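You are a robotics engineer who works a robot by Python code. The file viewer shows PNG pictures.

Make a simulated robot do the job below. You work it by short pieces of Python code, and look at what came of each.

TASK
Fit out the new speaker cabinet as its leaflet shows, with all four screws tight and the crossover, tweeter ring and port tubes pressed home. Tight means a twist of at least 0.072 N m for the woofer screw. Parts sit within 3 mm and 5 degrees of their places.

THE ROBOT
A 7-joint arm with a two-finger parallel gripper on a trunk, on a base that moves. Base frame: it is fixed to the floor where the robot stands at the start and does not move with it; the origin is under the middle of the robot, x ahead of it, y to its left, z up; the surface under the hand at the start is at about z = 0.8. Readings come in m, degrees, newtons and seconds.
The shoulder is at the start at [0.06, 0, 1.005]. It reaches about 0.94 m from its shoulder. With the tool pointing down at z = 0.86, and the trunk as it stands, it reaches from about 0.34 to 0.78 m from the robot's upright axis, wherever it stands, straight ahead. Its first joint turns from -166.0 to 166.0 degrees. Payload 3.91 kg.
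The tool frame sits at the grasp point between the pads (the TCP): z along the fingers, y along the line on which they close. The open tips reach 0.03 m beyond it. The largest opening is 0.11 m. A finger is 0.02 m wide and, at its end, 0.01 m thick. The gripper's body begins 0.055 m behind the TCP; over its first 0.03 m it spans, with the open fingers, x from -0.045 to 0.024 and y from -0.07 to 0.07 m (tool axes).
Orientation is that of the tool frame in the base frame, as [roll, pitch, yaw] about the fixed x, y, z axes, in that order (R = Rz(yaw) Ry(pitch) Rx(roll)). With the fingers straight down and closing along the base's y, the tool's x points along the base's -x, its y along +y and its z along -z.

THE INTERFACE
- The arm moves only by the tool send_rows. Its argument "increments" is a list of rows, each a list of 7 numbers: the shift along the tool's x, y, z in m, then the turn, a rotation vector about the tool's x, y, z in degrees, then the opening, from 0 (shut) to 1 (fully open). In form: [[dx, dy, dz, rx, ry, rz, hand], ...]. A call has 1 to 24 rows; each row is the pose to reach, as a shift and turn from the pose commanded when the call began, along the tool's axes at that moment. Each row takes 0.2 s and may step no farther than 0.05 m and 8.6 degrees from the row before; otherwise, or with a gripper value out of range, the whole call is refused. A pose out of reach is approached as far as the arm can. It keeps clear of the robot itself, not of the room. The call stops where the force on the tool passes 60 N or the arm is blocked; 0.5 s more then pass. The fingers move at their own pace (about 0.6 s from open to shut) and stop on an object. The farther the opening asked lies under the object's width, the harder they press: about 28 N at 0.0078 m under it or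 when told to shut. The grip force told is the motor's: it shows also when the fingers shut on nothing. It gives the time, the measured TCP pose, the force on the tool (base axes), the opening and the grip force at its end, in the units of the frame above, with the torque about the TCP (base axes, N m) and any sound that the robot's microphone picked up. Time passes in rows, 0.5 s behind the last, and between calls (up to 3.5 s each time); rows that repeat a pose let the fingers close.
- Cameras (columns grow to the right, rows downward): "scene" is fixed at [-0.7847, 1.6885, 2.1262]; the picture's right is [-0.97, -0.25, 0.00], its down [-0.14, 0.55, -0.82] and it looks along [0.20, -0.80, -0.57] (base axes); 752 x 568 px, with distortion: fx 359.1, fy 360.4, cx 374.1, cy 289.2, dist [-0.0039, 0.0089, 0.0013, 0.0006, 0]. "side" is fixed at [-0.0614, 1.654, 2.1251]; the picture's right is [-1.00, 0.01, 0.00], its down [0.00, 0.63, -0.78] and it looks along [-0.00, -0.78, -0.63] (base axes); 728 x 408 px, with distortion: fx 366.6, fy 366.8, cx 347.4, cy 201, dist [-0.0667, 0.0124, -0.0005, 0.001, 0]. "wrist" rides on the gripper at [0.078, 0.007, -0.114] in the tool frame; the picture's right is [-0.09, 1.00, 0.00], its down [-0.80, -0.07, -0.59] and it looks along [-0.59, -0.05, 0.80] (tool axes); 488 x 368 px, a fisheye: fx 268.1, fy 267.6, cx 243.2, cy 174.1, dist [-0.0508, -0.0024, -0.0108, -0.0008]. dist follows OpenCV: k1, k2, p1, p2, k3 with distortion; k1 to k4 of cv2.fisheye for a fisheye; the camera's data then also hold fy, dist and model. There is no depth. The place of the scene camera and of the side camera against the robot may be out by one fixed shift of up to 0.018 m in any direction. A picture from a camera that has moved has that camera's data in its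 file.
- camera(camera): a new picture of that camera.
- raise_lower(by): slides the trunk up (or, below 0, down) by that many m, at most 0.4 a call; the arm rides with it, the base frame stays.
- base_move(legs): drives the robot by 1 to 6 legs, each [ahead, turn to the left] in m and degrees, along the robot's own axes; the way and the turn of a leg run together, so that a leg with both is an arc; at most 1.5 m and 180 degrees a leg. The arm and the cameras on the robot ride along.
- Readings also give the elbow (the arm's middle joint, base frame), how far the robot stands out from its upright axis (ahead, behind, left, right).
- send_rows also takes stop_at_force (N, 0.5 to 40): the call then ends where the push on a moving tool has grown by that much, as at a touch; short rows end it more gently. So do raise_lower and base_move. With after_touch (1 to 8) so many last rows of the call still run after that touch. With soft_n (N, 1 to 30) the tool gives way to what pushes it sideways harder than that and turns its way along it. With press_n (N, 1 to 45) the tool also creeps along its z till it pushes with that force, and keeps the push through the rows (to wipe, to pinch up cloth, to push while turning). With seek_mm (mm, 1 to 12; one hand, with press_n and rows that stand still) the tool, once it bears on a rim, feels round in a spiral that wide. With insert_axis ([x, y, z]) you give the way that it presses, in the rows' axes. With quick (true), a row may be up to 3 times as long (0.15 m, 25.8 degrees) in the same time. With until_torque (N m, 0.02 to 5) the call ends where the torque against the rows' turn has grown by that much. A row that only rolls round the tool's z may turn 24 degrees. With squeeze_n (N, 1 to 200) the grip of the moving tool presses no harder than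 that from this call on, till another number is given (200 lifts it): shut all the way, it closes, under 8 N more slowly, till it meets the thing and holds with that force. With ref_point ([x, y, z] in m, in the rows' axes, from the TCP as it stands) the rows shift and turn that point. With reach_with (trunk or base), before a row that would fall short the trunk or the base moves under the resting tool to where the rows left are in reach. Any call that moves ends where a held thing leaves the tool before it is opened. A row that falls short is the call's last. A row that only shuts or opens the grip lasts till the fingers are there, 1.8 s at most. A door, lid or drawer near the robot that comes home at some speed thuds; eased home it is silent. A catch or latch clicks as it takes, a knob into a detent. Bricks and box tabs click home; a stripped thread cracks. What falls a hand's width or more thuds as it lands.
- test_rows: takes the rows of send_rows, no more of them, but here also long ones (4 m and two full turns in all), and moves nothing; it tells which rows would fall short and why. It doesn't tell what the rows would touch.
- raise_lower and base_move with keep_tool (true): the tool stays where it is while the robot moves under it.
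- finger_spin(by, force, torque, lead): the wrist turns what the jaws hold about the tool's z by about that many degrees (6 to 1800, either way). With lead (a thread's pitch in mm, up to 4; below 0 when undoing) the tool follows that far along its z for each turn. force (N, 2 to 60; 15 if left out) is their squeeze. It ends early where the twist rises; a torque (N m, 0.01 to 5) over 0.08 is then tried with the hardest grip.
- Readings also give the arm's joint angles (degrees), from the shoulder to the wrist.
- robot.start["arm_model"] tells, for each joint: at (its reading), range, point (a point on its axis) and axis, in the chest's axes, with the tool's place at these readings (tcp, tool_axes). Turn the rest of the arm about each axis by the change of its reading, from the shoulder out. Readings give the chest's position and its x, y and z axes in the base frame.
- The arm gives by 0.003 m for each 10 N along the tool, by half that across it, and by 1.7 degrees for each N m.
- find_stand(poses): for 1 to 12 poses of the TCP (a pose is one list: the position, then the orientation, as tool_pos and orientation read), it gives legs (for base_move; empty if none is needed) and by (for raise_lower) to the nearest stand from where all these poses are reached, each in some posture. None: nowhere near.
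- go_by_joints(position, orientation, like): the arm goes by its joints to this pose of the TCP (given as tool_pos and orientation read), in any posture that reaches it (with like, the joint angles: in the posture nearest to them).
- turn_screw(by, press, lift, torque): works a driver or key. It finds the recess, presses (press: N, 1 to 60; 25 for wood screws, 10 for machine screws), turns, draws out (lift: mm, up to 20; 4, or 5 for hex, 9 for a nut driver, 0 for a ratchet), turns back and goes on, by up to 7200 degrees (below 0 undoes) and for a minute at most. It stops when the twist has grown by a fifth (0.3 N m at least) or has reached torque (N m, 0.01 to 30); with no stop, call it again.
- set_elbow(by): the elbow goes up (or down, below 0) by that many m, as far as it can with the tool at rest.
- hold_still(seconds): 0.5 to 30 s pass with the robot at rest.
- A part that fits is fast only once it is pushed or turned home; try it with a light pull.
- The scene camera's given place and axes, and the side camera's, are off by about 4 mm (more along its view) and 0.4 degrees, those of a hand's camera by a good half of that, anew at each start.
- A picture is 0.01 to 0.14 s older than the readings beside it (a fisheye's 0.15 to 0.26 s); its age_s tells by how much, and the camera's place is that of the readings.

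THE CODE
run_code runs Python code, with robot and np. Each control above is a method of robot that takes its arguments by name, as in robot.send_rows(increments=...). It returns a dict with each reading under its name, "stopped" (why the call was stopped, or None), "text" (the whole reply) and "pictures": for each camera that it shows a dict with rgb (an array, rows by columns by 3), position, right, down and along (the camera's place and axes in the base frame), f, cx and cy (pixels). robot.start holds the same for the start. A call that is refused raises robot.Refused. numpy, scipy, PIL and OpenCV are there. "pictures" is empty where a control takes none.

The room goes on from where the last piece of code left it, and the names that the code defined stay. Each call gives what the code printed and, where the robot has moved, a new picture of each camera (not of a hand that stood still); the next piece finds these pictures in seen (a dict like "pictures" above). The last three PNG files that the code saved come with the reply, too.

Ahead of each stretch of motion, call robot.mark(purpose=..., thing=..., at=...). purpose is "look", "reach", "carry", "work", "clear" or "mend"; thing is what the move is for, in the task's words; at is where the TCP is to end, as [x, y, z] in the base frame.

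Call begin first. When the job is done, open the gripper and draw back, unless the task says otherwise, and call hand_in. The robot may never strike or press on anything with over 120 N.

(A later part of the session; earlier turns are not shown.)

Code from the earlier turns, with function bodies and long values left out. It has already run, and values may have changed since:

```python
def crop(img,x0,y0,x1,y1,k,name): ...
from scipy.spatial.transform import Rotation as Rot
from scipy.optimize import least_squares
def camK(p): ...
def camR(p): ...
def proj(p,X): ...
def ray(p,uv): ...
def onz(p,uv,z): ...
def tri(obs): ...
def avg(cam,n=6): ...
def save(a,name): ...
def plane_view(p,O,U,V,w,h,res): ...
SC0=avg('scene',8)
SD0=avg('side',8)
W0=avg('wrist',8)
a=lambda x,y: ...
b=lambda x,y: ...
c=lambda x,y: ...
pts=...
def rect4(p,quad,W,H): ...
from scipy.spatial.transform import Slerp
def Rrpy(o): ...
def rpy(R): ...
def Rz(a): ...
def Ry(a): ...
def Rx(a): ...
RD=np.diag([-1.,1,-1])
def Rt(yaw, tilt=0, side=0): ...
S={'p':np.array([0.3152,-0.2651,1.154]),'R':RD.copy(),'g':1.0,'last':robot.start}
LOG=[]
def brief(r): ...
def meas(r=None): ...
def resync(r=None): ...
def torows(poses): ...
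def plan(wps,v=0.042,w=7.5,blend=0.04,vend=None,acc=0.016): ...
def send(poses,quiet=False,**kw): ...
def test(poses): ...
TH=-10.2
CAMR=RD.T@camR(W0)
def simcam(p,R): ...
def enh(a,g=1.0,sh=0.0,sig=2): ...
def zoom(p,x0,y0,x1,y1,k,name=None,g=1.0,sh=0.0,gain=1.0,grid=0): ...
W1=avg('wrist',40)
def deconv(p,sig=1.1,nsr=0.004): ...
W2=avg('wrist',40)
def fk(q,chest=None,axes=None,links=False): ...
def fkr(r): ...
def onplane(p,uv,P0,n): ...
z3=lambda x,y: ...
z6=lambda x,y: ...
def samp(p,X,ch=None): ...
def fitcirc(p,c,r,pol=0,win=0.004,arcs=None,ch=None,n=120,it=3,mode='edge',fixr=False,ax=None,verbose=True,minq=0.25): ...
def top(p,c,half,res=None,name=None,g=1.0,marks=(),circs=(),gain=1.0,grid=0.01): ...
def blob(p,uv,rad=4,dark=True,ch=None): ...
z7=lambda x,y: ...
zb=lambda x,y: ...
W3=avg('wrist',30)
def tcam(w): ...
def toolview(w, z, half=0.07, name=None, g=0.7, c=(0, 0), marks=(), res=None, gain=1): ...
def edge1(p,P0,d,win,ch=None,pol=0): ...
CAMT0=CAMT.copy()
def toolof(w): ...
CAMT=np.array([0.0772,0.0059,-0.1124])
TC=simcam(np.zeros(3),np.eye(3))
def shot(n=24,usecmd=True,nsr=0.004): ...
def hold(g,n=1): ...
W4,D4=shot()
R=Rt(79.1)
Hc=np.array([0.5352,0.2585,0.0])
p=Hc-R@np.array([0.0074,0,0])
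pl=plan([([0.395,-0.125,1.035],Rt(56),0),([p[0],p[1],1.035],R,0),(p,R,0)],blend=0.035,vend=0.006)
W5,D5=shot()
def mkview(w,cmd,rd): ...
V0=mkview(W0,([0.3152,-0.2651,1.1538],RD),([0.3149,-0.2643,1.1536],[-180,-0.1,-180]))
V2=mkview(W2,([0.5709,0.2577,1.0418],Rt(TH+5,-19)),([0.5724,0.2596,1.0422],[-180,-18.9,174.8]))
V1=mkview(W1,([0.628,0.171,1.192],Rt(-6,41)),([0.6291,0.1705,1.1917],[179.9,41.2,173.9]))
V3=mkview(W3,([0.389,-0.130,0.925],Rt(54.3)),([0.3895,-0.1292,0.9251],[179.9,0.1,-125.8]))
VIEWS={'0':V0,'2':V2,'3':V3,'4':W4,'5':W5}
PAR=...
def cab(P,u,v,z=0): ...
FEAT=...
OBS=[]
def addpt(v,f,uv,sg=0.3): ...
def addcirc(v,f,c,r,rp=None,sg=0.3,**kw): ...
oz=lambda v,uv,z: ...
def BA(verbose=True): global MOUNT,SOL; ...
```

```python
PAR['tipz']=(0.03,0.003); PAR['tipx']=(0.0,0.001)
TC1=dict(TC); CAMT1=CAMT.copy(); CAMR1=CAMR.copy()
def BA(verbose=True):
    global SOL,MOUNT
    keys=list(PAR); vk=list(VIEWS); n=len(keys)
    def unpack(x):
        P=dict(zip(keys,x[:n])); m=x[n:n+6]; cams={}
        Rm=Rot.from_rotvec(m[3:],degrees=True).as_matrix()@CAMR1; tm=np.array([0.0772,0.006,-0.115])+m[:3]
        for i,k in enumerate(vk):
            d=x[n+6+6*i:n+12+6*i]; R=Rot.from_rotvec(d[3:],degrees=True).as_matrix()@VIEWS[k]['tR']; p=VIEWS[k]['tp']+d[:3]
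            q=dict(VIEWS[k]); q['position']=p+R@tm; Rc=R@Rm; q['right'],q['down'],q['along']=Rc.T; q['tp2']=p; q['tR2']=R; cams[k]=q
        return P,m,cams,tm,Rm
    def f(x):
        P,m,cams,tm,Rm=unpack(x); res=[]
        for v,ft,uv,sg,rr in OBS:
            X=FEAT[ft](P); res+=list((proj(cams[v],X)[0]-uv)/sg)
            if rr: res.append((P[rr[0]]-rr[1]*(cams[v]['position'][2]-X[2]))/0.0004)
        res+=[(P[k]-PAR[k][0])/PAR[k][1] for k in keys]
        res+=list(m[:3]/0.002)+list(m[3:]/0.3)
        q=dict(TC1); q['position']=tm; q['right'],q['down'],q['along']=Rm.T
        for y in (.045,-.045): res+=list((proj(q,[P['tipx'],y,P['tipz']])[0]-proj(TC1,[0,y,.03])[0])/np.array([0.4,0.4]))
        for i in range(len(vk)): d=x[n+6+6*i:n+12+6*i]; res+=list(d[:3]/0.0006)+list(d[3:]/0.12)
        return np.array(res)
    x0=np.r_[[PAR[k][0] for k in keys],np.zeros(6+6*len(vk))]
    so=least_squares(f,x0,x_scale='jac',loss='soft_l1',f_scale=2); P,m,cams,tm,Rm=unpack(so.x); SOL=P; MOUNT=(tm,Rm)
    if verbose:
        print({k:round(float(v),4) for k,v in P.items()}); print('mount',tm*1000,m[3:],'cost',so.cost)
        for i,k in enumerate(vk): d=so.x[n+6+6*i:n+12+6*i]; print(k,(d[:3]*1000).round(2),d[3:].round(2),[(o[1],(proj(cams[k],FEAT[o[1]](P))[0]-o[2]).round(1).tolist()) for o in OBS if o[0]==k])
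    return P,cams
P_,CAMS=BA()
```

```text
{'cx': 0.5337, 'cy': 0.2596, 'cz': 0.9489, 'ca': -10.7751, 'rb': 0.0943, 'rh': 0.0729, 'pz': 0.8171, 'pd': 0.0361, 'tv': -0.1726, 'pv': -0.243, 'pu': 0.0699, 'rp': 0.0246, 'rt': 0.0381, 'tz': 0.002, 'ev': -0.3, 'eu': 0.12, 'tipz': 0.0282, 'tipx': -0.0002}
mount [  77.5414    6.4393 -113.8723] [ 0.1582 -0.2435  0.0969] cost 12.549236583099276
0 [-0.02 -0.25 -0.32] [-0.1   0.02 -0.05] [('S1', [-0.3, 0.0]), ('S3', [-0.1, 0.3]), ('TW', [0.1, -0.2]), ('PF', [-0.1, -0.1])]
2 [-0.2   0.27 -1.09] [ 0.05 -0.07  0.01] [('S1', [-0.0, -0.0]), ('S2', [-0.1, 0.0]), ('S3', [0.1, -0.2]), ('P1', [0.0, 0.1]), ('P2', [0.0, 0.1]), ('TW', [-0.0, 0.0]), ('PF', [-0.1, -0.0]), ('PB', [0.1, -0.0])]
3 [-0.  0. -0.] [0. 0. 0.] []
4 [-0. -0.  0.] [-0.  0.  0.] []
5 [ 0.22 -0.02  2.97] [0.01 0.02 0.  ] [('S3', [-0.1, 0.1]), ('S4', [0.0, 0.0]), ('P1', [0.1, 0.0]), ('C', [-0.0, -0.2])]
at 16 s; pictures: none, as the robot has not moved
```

```python
PAR['fs']=(1.0,0.01); PAR['dk']=(0.0,0.01); PAR['dcx']=(0.0,1.5); PAR['dcy']=(0.0,1.5)
def setint(q,P):
    q['f']=W0['f']*P['fs']; q['fy']=W0['fy']*P['fs']; q['dist']=W0['dist']+np.array([P['dk'],0,0,0]); q['cx']=W0['cx']+P['dcx']; q['cy']=W0['cy']+P['dcy']; return q
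def BA(verbose=True):
    global SOL,MOUNT
    keys=list(PAR); vk=list(VIEWS); n=len(keys)
    def unpack(x):
        P=dict(zip(keys,x[:n])); m=x[n:n+6]; cams={}
        Rm=Rot.from_rotvec(m[3:],degrees=True).as_matrix()@CAMR1; tm=np.array([0.0772,0.006,-0.115])+m[:3]
        for i,k in enumerate(vk):
            d=x[n+6+6*i:n+12+6*i]; R=Rot.from_rotvec(d[3:],degrees=True).as_matrix()@VIEWS[k]['tR']; p=VIEWS[k]['tp']+d[:3]
            q=setint(dict(VIEWS[k]),P); q['position']=p+R@tm; Rc=R@Rm; q['right'],q['down'],q['along']=Rc.T; q['tp2']=p; q['tR2']=R; cams[k]=q
        return P,m,cams,tm,Rm
    def f(x):
        P,m,cams,tm,Rm=unpack(x); res=[]
        for v,ft,uv,sg,rr in OBS:
            X=FEAT[ft](P); res+=list((proj(cams[v],X)[0]-uv)/sg)
            if rr: res.append((P[rr[0]]-rr[1]/P['fs']*(cams[v]['position'][2]-X[2]))/0.0004)
        res+=[(P[k]-PAR[k][0])/PAR[k][1] for k in keys]
        res+=list(m[:3]/0.002)+list(m[3:]/0.3)
        q=setint(dict(TC1),P); q['position']=tm; q['right'],q['down'],q['along']=Rm.T
        for y in (.045,-.045): res+=list((proj(q,[P['tipx'],y,P['tipz']])[0]-proj(TC1,[0,y,.03])[0])/np.array([0.4,0.4]))
        for i in range(len(vk)): d=x[n+6+6*i:n+12+6*i]; res+=list(d[:3]/0.0006)+list(d[3:]/0.12)
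        return np.array(res)
    x0=np.r_[[PAR[k][0] for k in keys],np.zeros(6+6*len(vk))]
    so=least_squares(f,x0,x_scale='jac'); P,m,cams,tm,Rm=unpack(so.x); SOL=P; MOUNT=(tm,Rm)
    if verbose:
        print({k:round(float(v),4) for k,v in P.items()}); print('mount',tm*1000,m[3:],'cost',so.cost)
        for i,k in enumerate(vk): d=so.x[n+6+6*i:n+12+6*i]; print(k,(d[:3]*1000).round(2),d[3:].round(2),[(o[1],(proj(cams[k],FEAT[o[1]](P))[0]-o[2]).round(1).tolist()) for o in OBS if o[0]==k])
    return P,cams
P_,CAMS=BA()
for k,w,rd in (('0',W0,1.1536),('2',W2,1.0422),('5',W5['raw'],0.9652)): print(k,toolof(w)[0],VIEWS[k]['tp'],rd,w['position'])
c5=CAMS['5']; c5t=setint(dict(TC1),P_); c5t['position']=MOUNT[0]; c5t['right'],c5t['down'],c5t['along']=MOUNT[1].T; c5t['rgb']=W5['rgb']
hb,_,_=fitcirc(c5t,[0.0422,0,0.0364],0.003,pol=-1,win=0.002)
print('board hole world',c5['tp2']+c5['tR2']@hb,'pin',FEAT['P1'](P_),'tool',c5['tp2'],rpy(c5['tR2']))
```

```text
{'cx': 0.5337, 'cy': 0.2597, 'cz': 0.9458, 'ca': -10.6553, 'rb': 0.0947, 'rh': 0.0733, 'pz': 0.8141, 'pd': 0.036, 'tv': -0.1729, 'pv': -0.2428, 'pu': 0.0698, 'rp': 0.0247, 'rt': 0.0382, 'tz': 0.0021, 'ev': -0.3, 'eu': 0.12, 'tipz': 0.0291, 'tipx': -0.0003, 'fs': 1.0146, 'dk': -0.0054, 'dcx': 0.0552, 'dcy': -0.0362}
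mount [  78.6394    6.2072 -115.0699] [ 0.0762 -0.1047 -0.0377] cost 10.394501774655405
0 [-0.15 -0.16 -0.15] [-0.02 -0.    0.02] [('S1', [-0.1, -0.0]), ('S3', [0.3, 0.6]), ('TW', [0.1, -0.2]), ('PF', [-0.3, -0.1])]
2 [-0.04  0.42 -1.25] [ 0.01 -0.03 -0.  ] [('S1', [0.0, 0.1]), ('S2', [-0.1, 0.0]), ('S3', [0.2, -0.1]), ('P1', [-0.0, 0.0]), ('P2', [-0.0, 0.0]), ('TW', [-0.0, 0.0]), ('PF', [0.1, -0.1]), ('PB', [0.0, -0.1])]
3 [-0.  0. -0.] [ 0. -0.  0.] []
4 [ 0. -0.  0.] [ 0. -0.  0.] []
5 [ 0.19 -0.26  1.4 ] [-0.01 -0.01  0.01] [('S3', [-0.2, 0.1]), ('S4', [0.0, 0.0]), ('P1', [0.1, -0.0]), ('C', [0.0, -0.1])]
0 [ 0.3152 -0.2651  1.1538] [ 0.3151 -0.2648  1.1537] 1.1536 [ 0.2388 -0.2595  1.2691]
2 [0.5733 0.2579 1.0435] [0.5722 0.2584 1.0425] 1.0422 [0.5385 0.2673 1.1772]
5 [0.5363 0.2643 0.9655] [0.5366 0.2653 0.9652] 0.9652 [0.5153 0.1907 1.0809]
circ [0.0421 0.0001 0.0364] r 0.0023 n 120 mad 0.10
board hole world [0.5287 0.2237 0.9303] pin [0.5271 0.2243 0.8141] tool [0.5368 0.2651 0.9666] [-179.8192922790951, -0.06403190756282472, -101.06931058007513]
at 16 s; pictures: none, as the robot has not moved
```

```python
def adopt():
    global CAMT,CAMR,TC
    CAMT,CAMR=MOUNT[0].copy(),MOUNT[1].copy(); TC=simcam(np.zeros(3),np.eye(3))
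def simcam(p,R):
    q=setint(dict(W0),SOL); q['position']=p+R@CAMT; Rc=R@CAMR; q['right'],q['down'],q['along']=Rc[:,0],Rc[:,1],Rc[:,2]; return q
def toolof(w):
    R=camR(w)@CAMR1.T; return w['position']-R@CAMT0,R
adopt()
R=Rt(79.35); p=S['p']+np.array([-0.0014,0.0006,0]); p[2]=0.882
pl=plan([([p[0],p[1],0.94],R,0),(p,R,0)],v=0.022,acc=0.007,blend=0.01)
r=send(pl)
W6,D6=shot()
zoom(D6,0,0,488,230,3,'a.png',g=0.6)
toolview(D6,0.0364,0.06,name='b.png',c=(0.03,0),g=0.55)
```

```text
time_s: 17.4 | tool_pos: [0.5357, 0.2676, 0.8814] | orientation: [-179.8, -0.1, -100.6] | force: [-0.3, -0.6, -1.4] | torque: [0.01, 0.01, 0.0] | opening: 0.0351 | finger_force: 28.2 | joint angles: [-15.5, 37.9, 19.7, 94.7, -15.9, 50.1, -37.7] | joints allow a turn about the tool's z of: [270.0, -170.0] | robot x, y, heading: [0.0021, -0.0002, -0.2]
  cmd [0.5352 0.2664 0.882 ] err [ 0.5007  1.2335 -0.6   ]
pose [0.5353 0.2665 0.8813] [-179.87   -0.08 -100.64] cam-cmd [-0.1437 -0.6928 -1.3832]
at 17 s; pictures: scene, wrist, side, a.png, b.png
```

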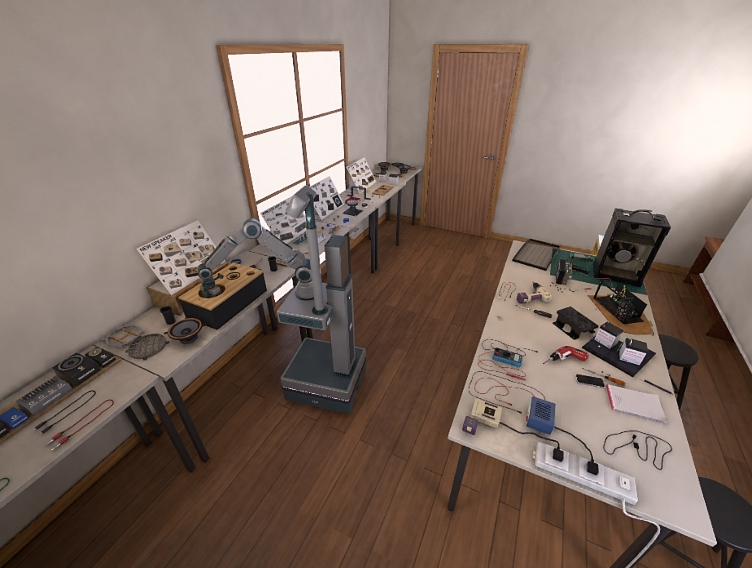

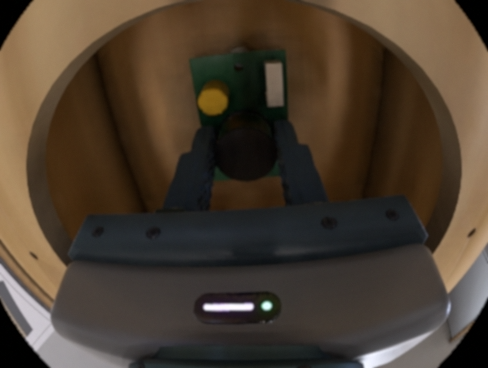

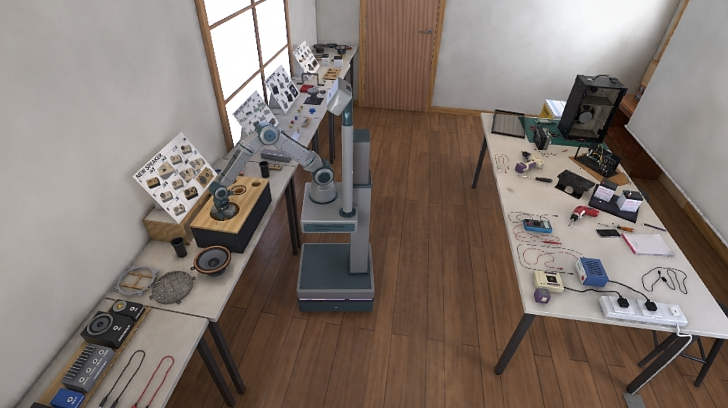

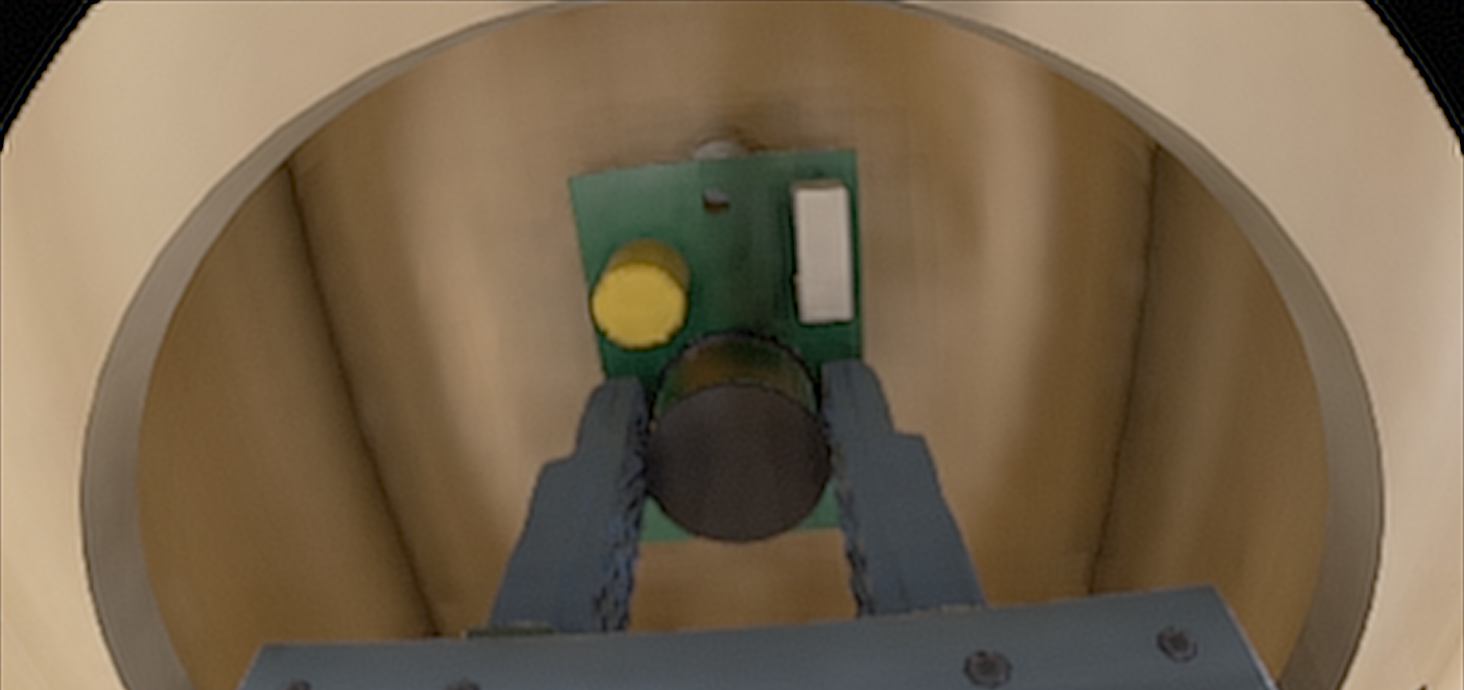

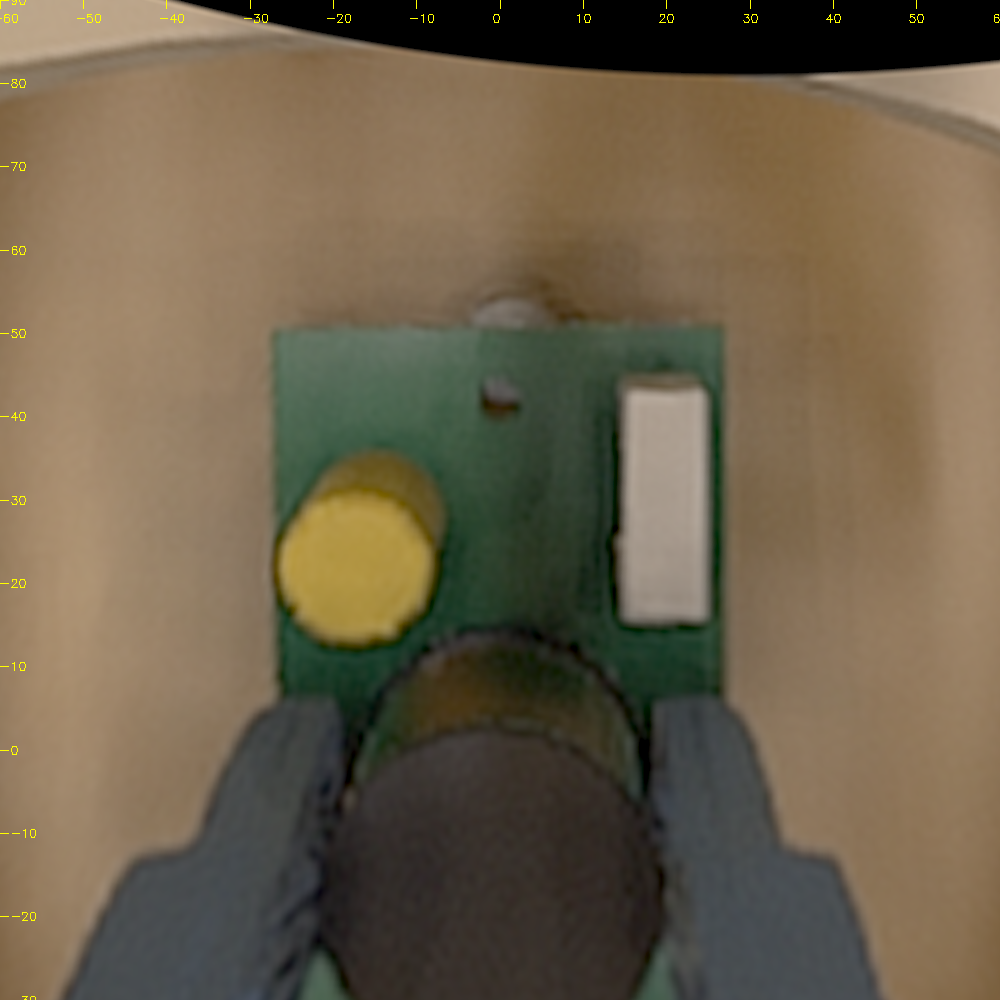

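```python
VIEWS['6']=W6
addpt('6','S3',blob(W6,(34,256),5),0.3); addpt('6','S4',blob(W6,(472,233),5),0.3)
addcirc('6','C',[0.5337,0.2597,0.946],0.0733,'rh',pol=1,win=0.002,arcs=[(185,240),(290,340)],sg=0.5)
P_,CAMS=BA(); adopt()
robot.mark(purpose='work',thing='crossover',at=[S['p'][0],S['p'][1],0.855])
def line(d,n,g=None,R=None):
    g=S['g'] if g is None else g
    return [(S['p']+np.array(d)*(i+1)/n,S['R'] if R is None else R,g) for i in range(n)]
r=send(line([0,0,-0.034],10),stop_at_force=5)
W7,D7=shot()
toolview(D7,0.0364,0.06,name='b.png',c=(0.03,0),g=0.55)
```

```text
circ [0.5357 0.2659 0.946 ] r 0.0806 n 36 mad 0.10
{'cx': 0.5336, 'cy': 0.2594, 'cz': 0.9486, 'ca': -10.7308, 'rb': 0.094, 'rh': 0.0725, 'pz': 0.8182, 'pd': 0.0358, 'tv': -0.1719, 'pv': -0.2414, 'pu': 0.0694, 'rp': 0.0246, 'rt': 0.038, 'tz': 0.0019, 'ev': -0.3, 'eu': 0.12, 'tipz': 0.0285, 'tipx': -0.0001, 'fs': 1.006, 'dk': 0.0013, 'dcx': 0.7146, 'dcy': 0.497}
mount [  78.2842    6.3717 -114.4455] [ 0.0179 -0.3384 -0.0568] cost 24.147386302795
0 [0.02 0.18 0.15] [ 0.08 -0.03  0.02] [('S1', [-0.1, -0.0]), ('S3', [0.2, 0.3]), ('TW', [0.2, -0.2]), ('PF', [0.0, 0.2])]
2 [-0.14  0.14 -1.09] [-0.01 -0.03 -0.03] [('S1', [0.0, 0.1]), ('S2', [-0.1, 0.1]), ('S3', [0.1, -0.2]), ('P1', [0.0, 0.1]), ('P2', [0.0, 0.1]), ('TW', [-0.0, 0.0]), ('PF', [-0.2, -0.2]), ('PB', [0.1, -0.1])]
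3 [0. 0. 0.] [ 0.  0. -0.] []
4 [ 0. -0. -0.] [ 0. -0. -0.] []
5 [0.23 0.13 2.65] [ 0.02  0.02 -0.01] [('S3', [-0.2, 0.1]), ('S4', [0.1, 0.1]), ('P1', [0.1, 0.0]), ('C', [-0.0, -0.1])]
6 [-0.12 -0.45 -1.71] [-0.03 -0.11  0.03] [('S3', [0.1, -0.2]), ('S4', [-0.3, -0.3]), ('C', [0.2, 0.5])]
STOPPED: stopped in row 8: the force on the tool changed by as much as was asked; the commanded pose now lies on the row's line, as far along as the tool got
time_s: 19.6 | tool_pos: [0.5346, 0.2645, 0.8614] | orientation: [179.8, -0.4, -100.8] | force: [-3.9, -4.4, -1.0] | torque: [-0.02, -0.02, 0.02] | opening: 0.0351 | finger_force: 27.6 | joint angles: [-15.8, 39.7, 19.0, 95.3, -16.6, 48.1, -37.2] | joints allow a turn about the tool's z of: [270.0, -170.0] | robot x, y, heading: [0.0021, -0.0002, -0.2] | heard: snap | stopped in row 8: the force on the tool changed by as much as was asked; the commanded pose now lies on the row's line, as far along as the tool got
  cmd [0.5346 0.2645 0.8614] err [0. 0. 0.]
pose [0.535  0.2639 0.8614] [ 179.87   -0.42 -100.82] cam-cmd [ 1.163  -1.913   0.1116]
at 20 s; pictures: scene, wrist, side, b.png
```

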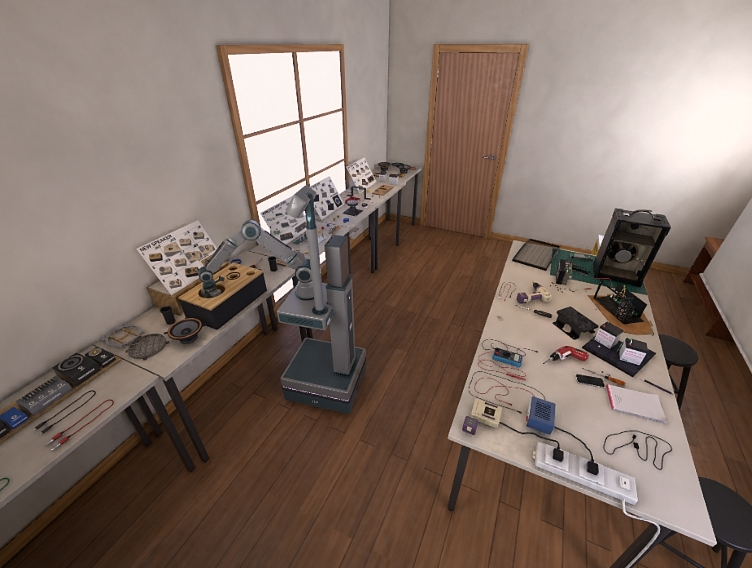

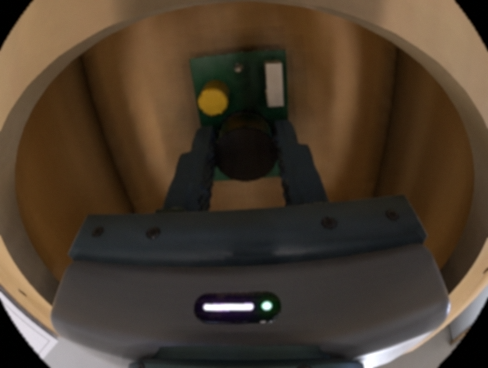

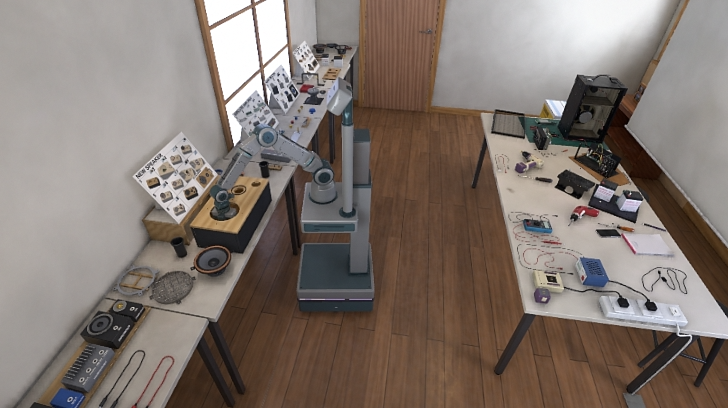

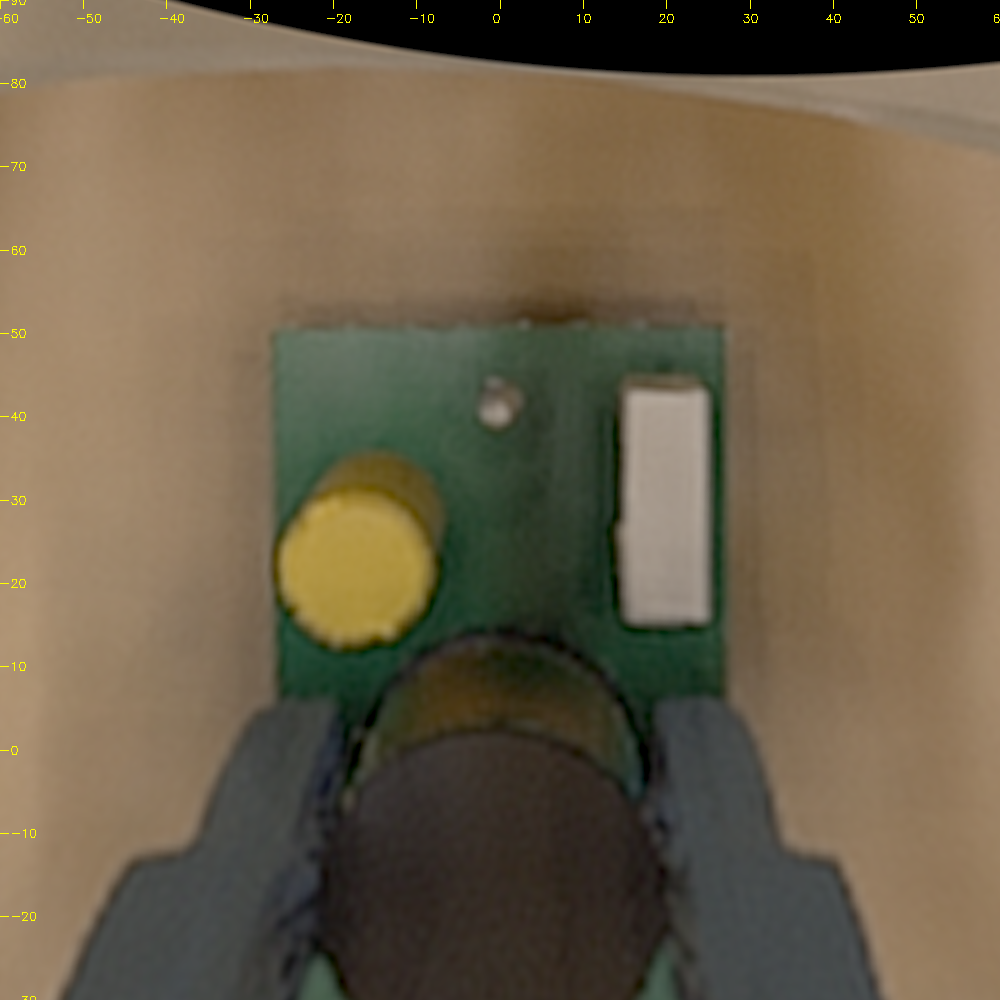

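```python
def send(poses,quiet=False,**kw):
    r=None
    for i in range(0,len(poses),24):
        ch=poses[i:i+24]; p0,R0=S['p'].copy(),S['R'].copy(); r=robot.send_rows(increments=torows(ch),**kw); S['last']=r; S['g']=ch[-1][2]; LOG.append(r['text'])
        if r['stopped']:
            pm,Rm=meas(r)
            if "row's line" in r['stopped']:
                pts_=[p0]+[np.array(c[0]) for c in ch]; Rs=[R0]+[c[1] for c in ch]; best=None
                for j in range(len(ch)):
                    d=pts_[j+1]-pts_[j]; t=np.clip((pm-pts_[j])@d/max(d@d,1e-12),0,1); q=pts_[j]+t*d; e=np.linalg.norm(q-pm)
                    if best is None or e<best[0]: best=(e,q,Slerp([0,1],Rot.from_matrix([Rs[j],Rs[j+1]]))(t).as_matrix(),ch[j][2])
                S['p'],S['R'],S['g']=best[1:]
            else: resync(r)
            break
        elif 'soft_n' in kw or 'seek_mm' in kw: resync(r)
        elif 'press_n' in kw:
            pm,_=meas(r); S['R']=ch[-1][1]; ax=S['R']@np.array(kw.get('insert_axis',[0,0,1.])); q=np.array(ch[-1][0]); S['p']=q+ax*((pm-q)@ax+0.0003*max(0,-np.array(r['force'])@ax))
        else: S['p'],S['R']=np.array(ch[-1][0]),ch[-1][1]
    if not quiet: brief(r); print('  cmd',S['p'],'err',(meas(r)[0]-S['p'])*1000)
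    return r
S['p']=np.array([0.5352,0.2664,0.8614]); S['R']=Rt(79.35)
q=S['p']+np.array([-0.0005,-0.0007,0])
r=send([(q,S['R'],0)]*8,press_n=20)
```

```text
time_s: 21.4 | tool_pos: [0.5346, 0.2644, 0.8614] | orientation: [-180.0, -0.3, -100.7] | force: [0.0, -3.0, 20.4] | mean force: [-1.44, -3.67, 17.72] | torque: [0.02, 0.23, -0.01] | opening: 0.0351 | finger_force: 28.7 | joint angles: [-15.8, 39.9, 19.1, 95.2, -16.6, 47.9, -37.3] | joints allow a turn about the tool's z of: [270.0, -170.0] | robot x, y, heading: [0.0021, -0.0002, -0.2]
  cmd [0.5347 0.2657 0.8553] err [-0.1  -1.3   6.12]
at 21 s; pictures: scene, wrist, side
```

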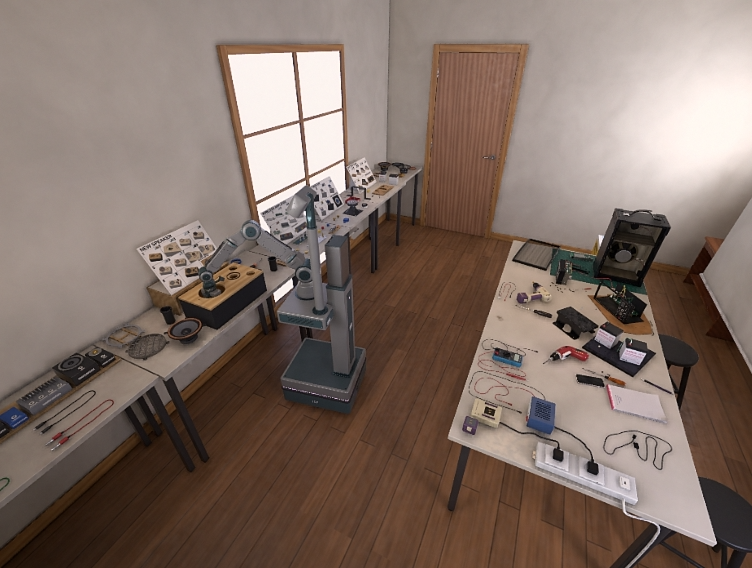

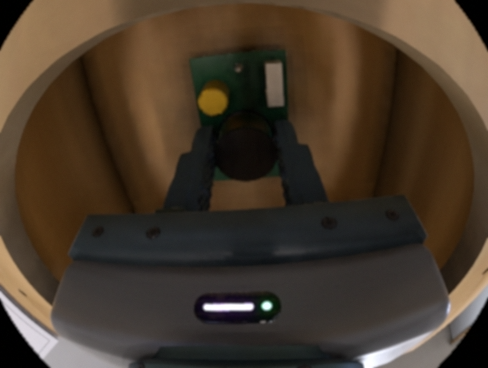

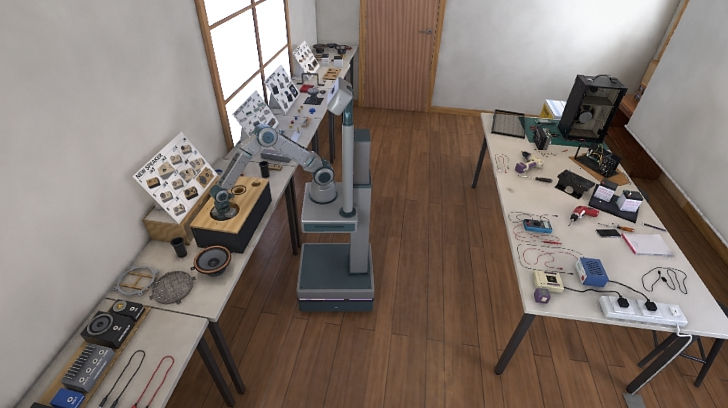

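```python
r=robot.hold_still(seconds=0.5); S['last']=r; brief(r)
fz=r.get('mean force',r['force'])[2]
dz=(fz+1.2+3.0)*0.0003
r=send(line([0,0,dz],3)+[(S['p']+np.array([0,0,dz]),S['R'],0)]*3)
```

```text
time_s: 21.9 | tool_pos: [0.5346, 0.2644, 0.8614] | orientation: [-180.0, -0.3, -100.7] | force: [-1.7, -4.7, 19.4] | mean force: [-1.25, -4.46, 20.33] | torque: [0.02, 0.21, -0.01] | opening: 0.0351 | finger_force: 28.1 | joint angles: [-15.7, 39.9, 19.1, 95.2, -16.6, 47.9, -37.3] | robot x, y, heading: [0.0021, -0.0002, -0.2]
time_s: 23.1 | tool_pos: [0.5346, 0.2645, 0.8614] | orientation: [-180.0, -0.4, -100.7] | force: [-3.0, -3.0, 2.6] | mean force: [-2.99, -3.67, 2.89] | torque: [0.02, 0.04, -0.03] | opening: 0.0351 | finger_force: 27.9 | joint angles: [-15.8, 39.7, 19.0, 95.3, -16.6, 48.0, -37.2] | joints allow a turn about the tool's z of: [270.0, -170.0] | robot x, y, heading: [0.0021, -0.0002, -0.2]
  cmd [0.5347 0.2657 0.8626] err [-0.1   -1.2   -1.239]
at 23 s; pictures: scene, wrist, side
```

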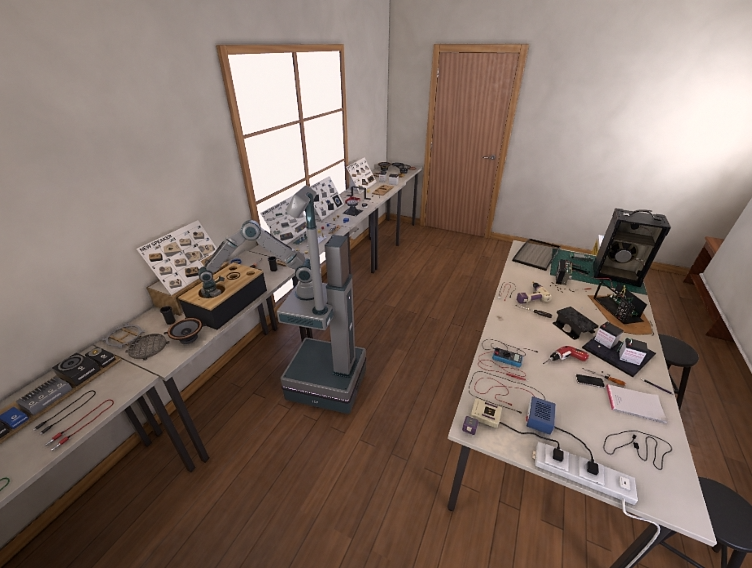

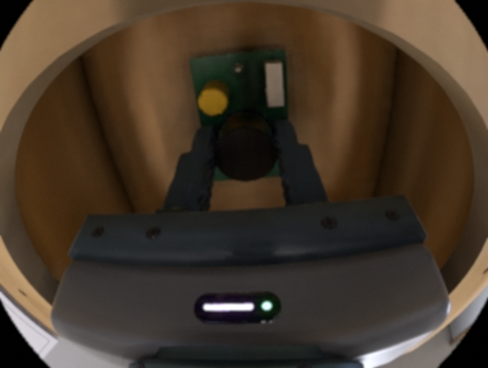

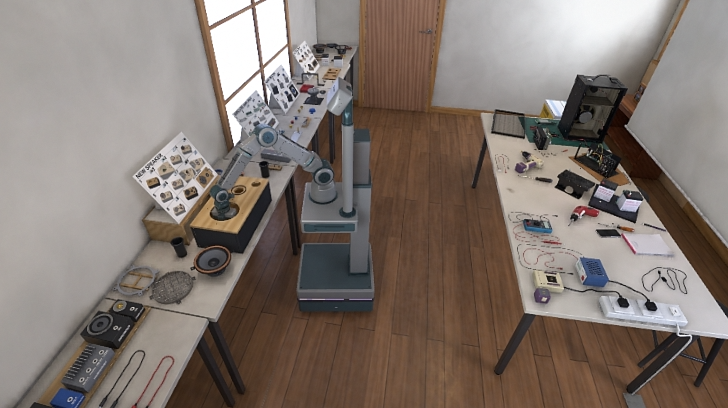

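```python
S['p'][2]=0.8602
dz=0.003
r=send(line([0,0,dz],2)+[(S['p']+np.array([0,0,dz]),S['R'],0)]*3)
```

```text
time_s: 24.2 | tool_pos: [0.5346, 0.2645, 0.8614] | orientation: [-180.0, -0.3, -100.8] | force: [-2.3, -3.5, -3.5] | mean force: [-2.41, -3.08, -2.55] | torque: [-0.02, -0.02, 0.02] | opening: 0.0351 | finger_force: 27.6 | joint angles: [-15.8, 39.7, 19.0, 95.3, -16.6, 48.1, -37.2] | joints allow a turn about the tool's z of: [270.0, -170.0] | robot x, y, heading: [0.0021, -0.0002, -0.2]
  cmd [0.5347 0.2657 0.8632] err [-0.1 -1.2 -1.8]
at 24 s; pictures: scene, wrist, side
```

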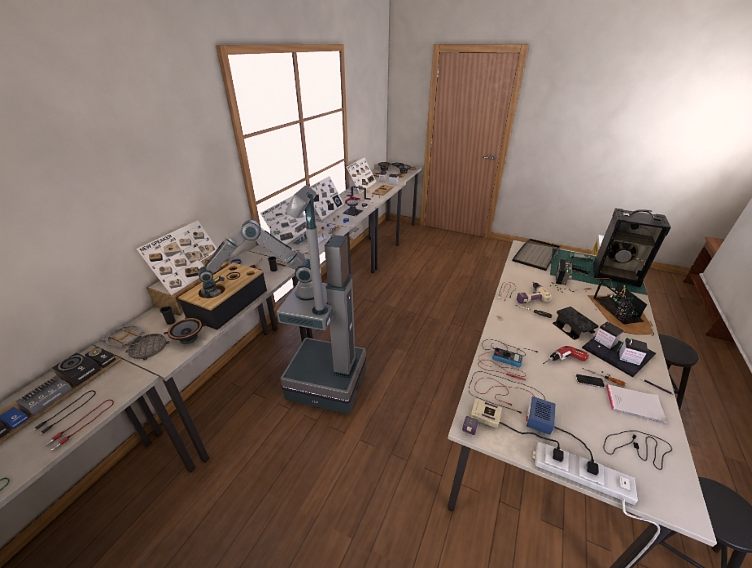

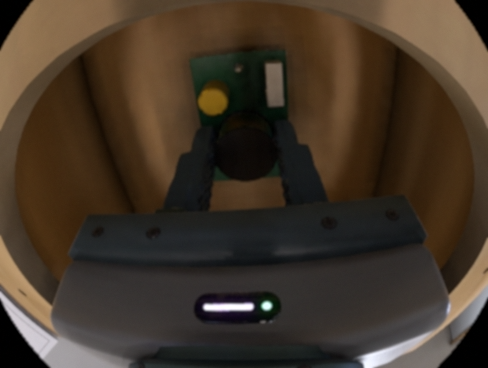

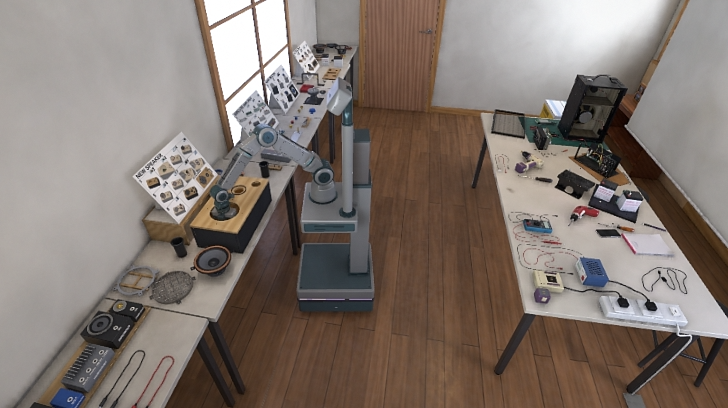

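```python
P_,CAMS=BA(False)
def calib_fixed(p,obs):
    def mk(x):
        q=dict(p); q['position']=p['position']+x[:3]; Rc=Rot.from_rotvec(x[3:],degrees=True).as_matrix()@camR(p); q['right'],q['down'],q['along']=Rc.T; return q
    f=lambda x:np.r_[np.concatenate([(proj(mk(x),X)[0]-uv)/0.4 for X,uv in obs]),x[:3]/0.011,x[3:]/0.4]
    so=least_squares(f,np.zeros(6),x_scale=[.01]*3+[.4]*3); print(so.x,so.fun[:-6].round(1)); return mk(so.x)
FX={}
for nm,p,i in (('scene',SC0,0),('side',SD0,1)):
    ob=[(FEAT['C'](P_),pts['woofhole'][i]),(FEAT['TW'](P_),pts['tw'][i]),(FEAT['PF'](P_),pts['portF'][i]),(FEAT['PB'](P_),pts['portB'][i])]
    FX[nm]=calib_fixed(p,[(X,np.array(u)) for X,u in ob])
for k in pts: print(k,tri([(FX['scene'],pts[k][0]),(FX['side'],pts[k][1])]))
C2=deconv(CAMS['2'],1.05,0.003)
top(C2,[0.54,0.515,0.875],0.125,name='a.png',g=0.7,grid=0.02)
top(C2,[0.78,0.60,0.81],0.2,name='b.png',g=0.7,grid=0.05)
C1=deconv(dict(simcam(V1['tp'],V1['tR']),rgb=W1['rgb']),1.05,0.003)
top(C1,[0.89,0.59,0.81],0.14,name='c.png',g=0.7,grid=0.02)
```

```text
[-0.0003 -0.0127  0.0015 -0.1185 -0.0513 -0.3981] [ 0.5 -1.4  0.5  0.2 -1.2  0.4  0.2  0.7]
[-0.0017 -0.0134 -0.0034  0.1875 -0.0339 -0.3041] [ 0.2 -2.   0.5  0.7 -1.2  1.1  0.5  0.2]
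lf_tl (array([0.8859, 0.3173, 1.2058]), [[-0.1, 0.5], [-0.0, -0.6]])
lf_tr (array([ 0.8052, -0.0964,  1.2047]), [[-0.0, 0.1], [-0.0, -0.1]])
lf_bl (array([0.7398, 0.3455, 0.9411]), [[-0.0, 0.1], [0.0, -0.2]])
lf_br (array([ 0.6571, -0.0693,  0.9382]), [[-0.1, 0.5], [0.0, -0.6]])
cab_fl (array([0.4343, 0.417 , 0.9411]), [[0.1, -0.3], [-0.0, 0.3]])
cab_bl (array([0.669 , 0.3743, 0.9562]), [[-0.0, 0.1], [0.0, -0.1]])
cab_fr (array([ 0.3587, -0.0143,  0.9428]), [[0.1, -0.5], [0.0, 0.5]])
cab_br (array([ 0.5954, -0.0555,  0.9468]), [[0.0, -0.1], [0.0, 0.1]])
cab_flb (array([0.4406, 0.4066, 0.8027]), [[0.0, -0.0], [-0.0, 0.0]])
woofhole (array([0.5338, 0.2621, 0.9461]), [[-0.0, 0.0], [0.0, -0.1]])
tw (array([0.5024, 0.0909, 0.9519]), [[0.0, -0.1], [-0.0, 0.1]])
portF (array([0.418 , 0.0333, 0.9497]), [[0.0, -0.1], [-0.0, 0.1]])
portB (array([0.5582, 0.0079, 0.949 ]), [[-0.0, 0.1], [0.0, -0.1]])
tubeL (array([0.7379, 0.413 , 0.8922]), [[0.1, -0.3], [-0.0, 0.3]])
tubeR (array([ 0.4365, -0.2624,  0.8879]), [[0.0, -0.0], [0.0, 0.0]])
woofer (array([0.5407, 0.5181, 0.8806]), [[-0.0, 0.1], [0.0, -0.1]])
grille (array([0.7127, 0.6228, 0.8112]), [[0.0, -0.1], [-0.0, 0.1]])
ring (array([0.8915, 0.5902, 0.8154]), [[0.0, -0.1], [-0.0, 0.1]])
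at 24 s; pictures: a.png, b.png, c.png
```

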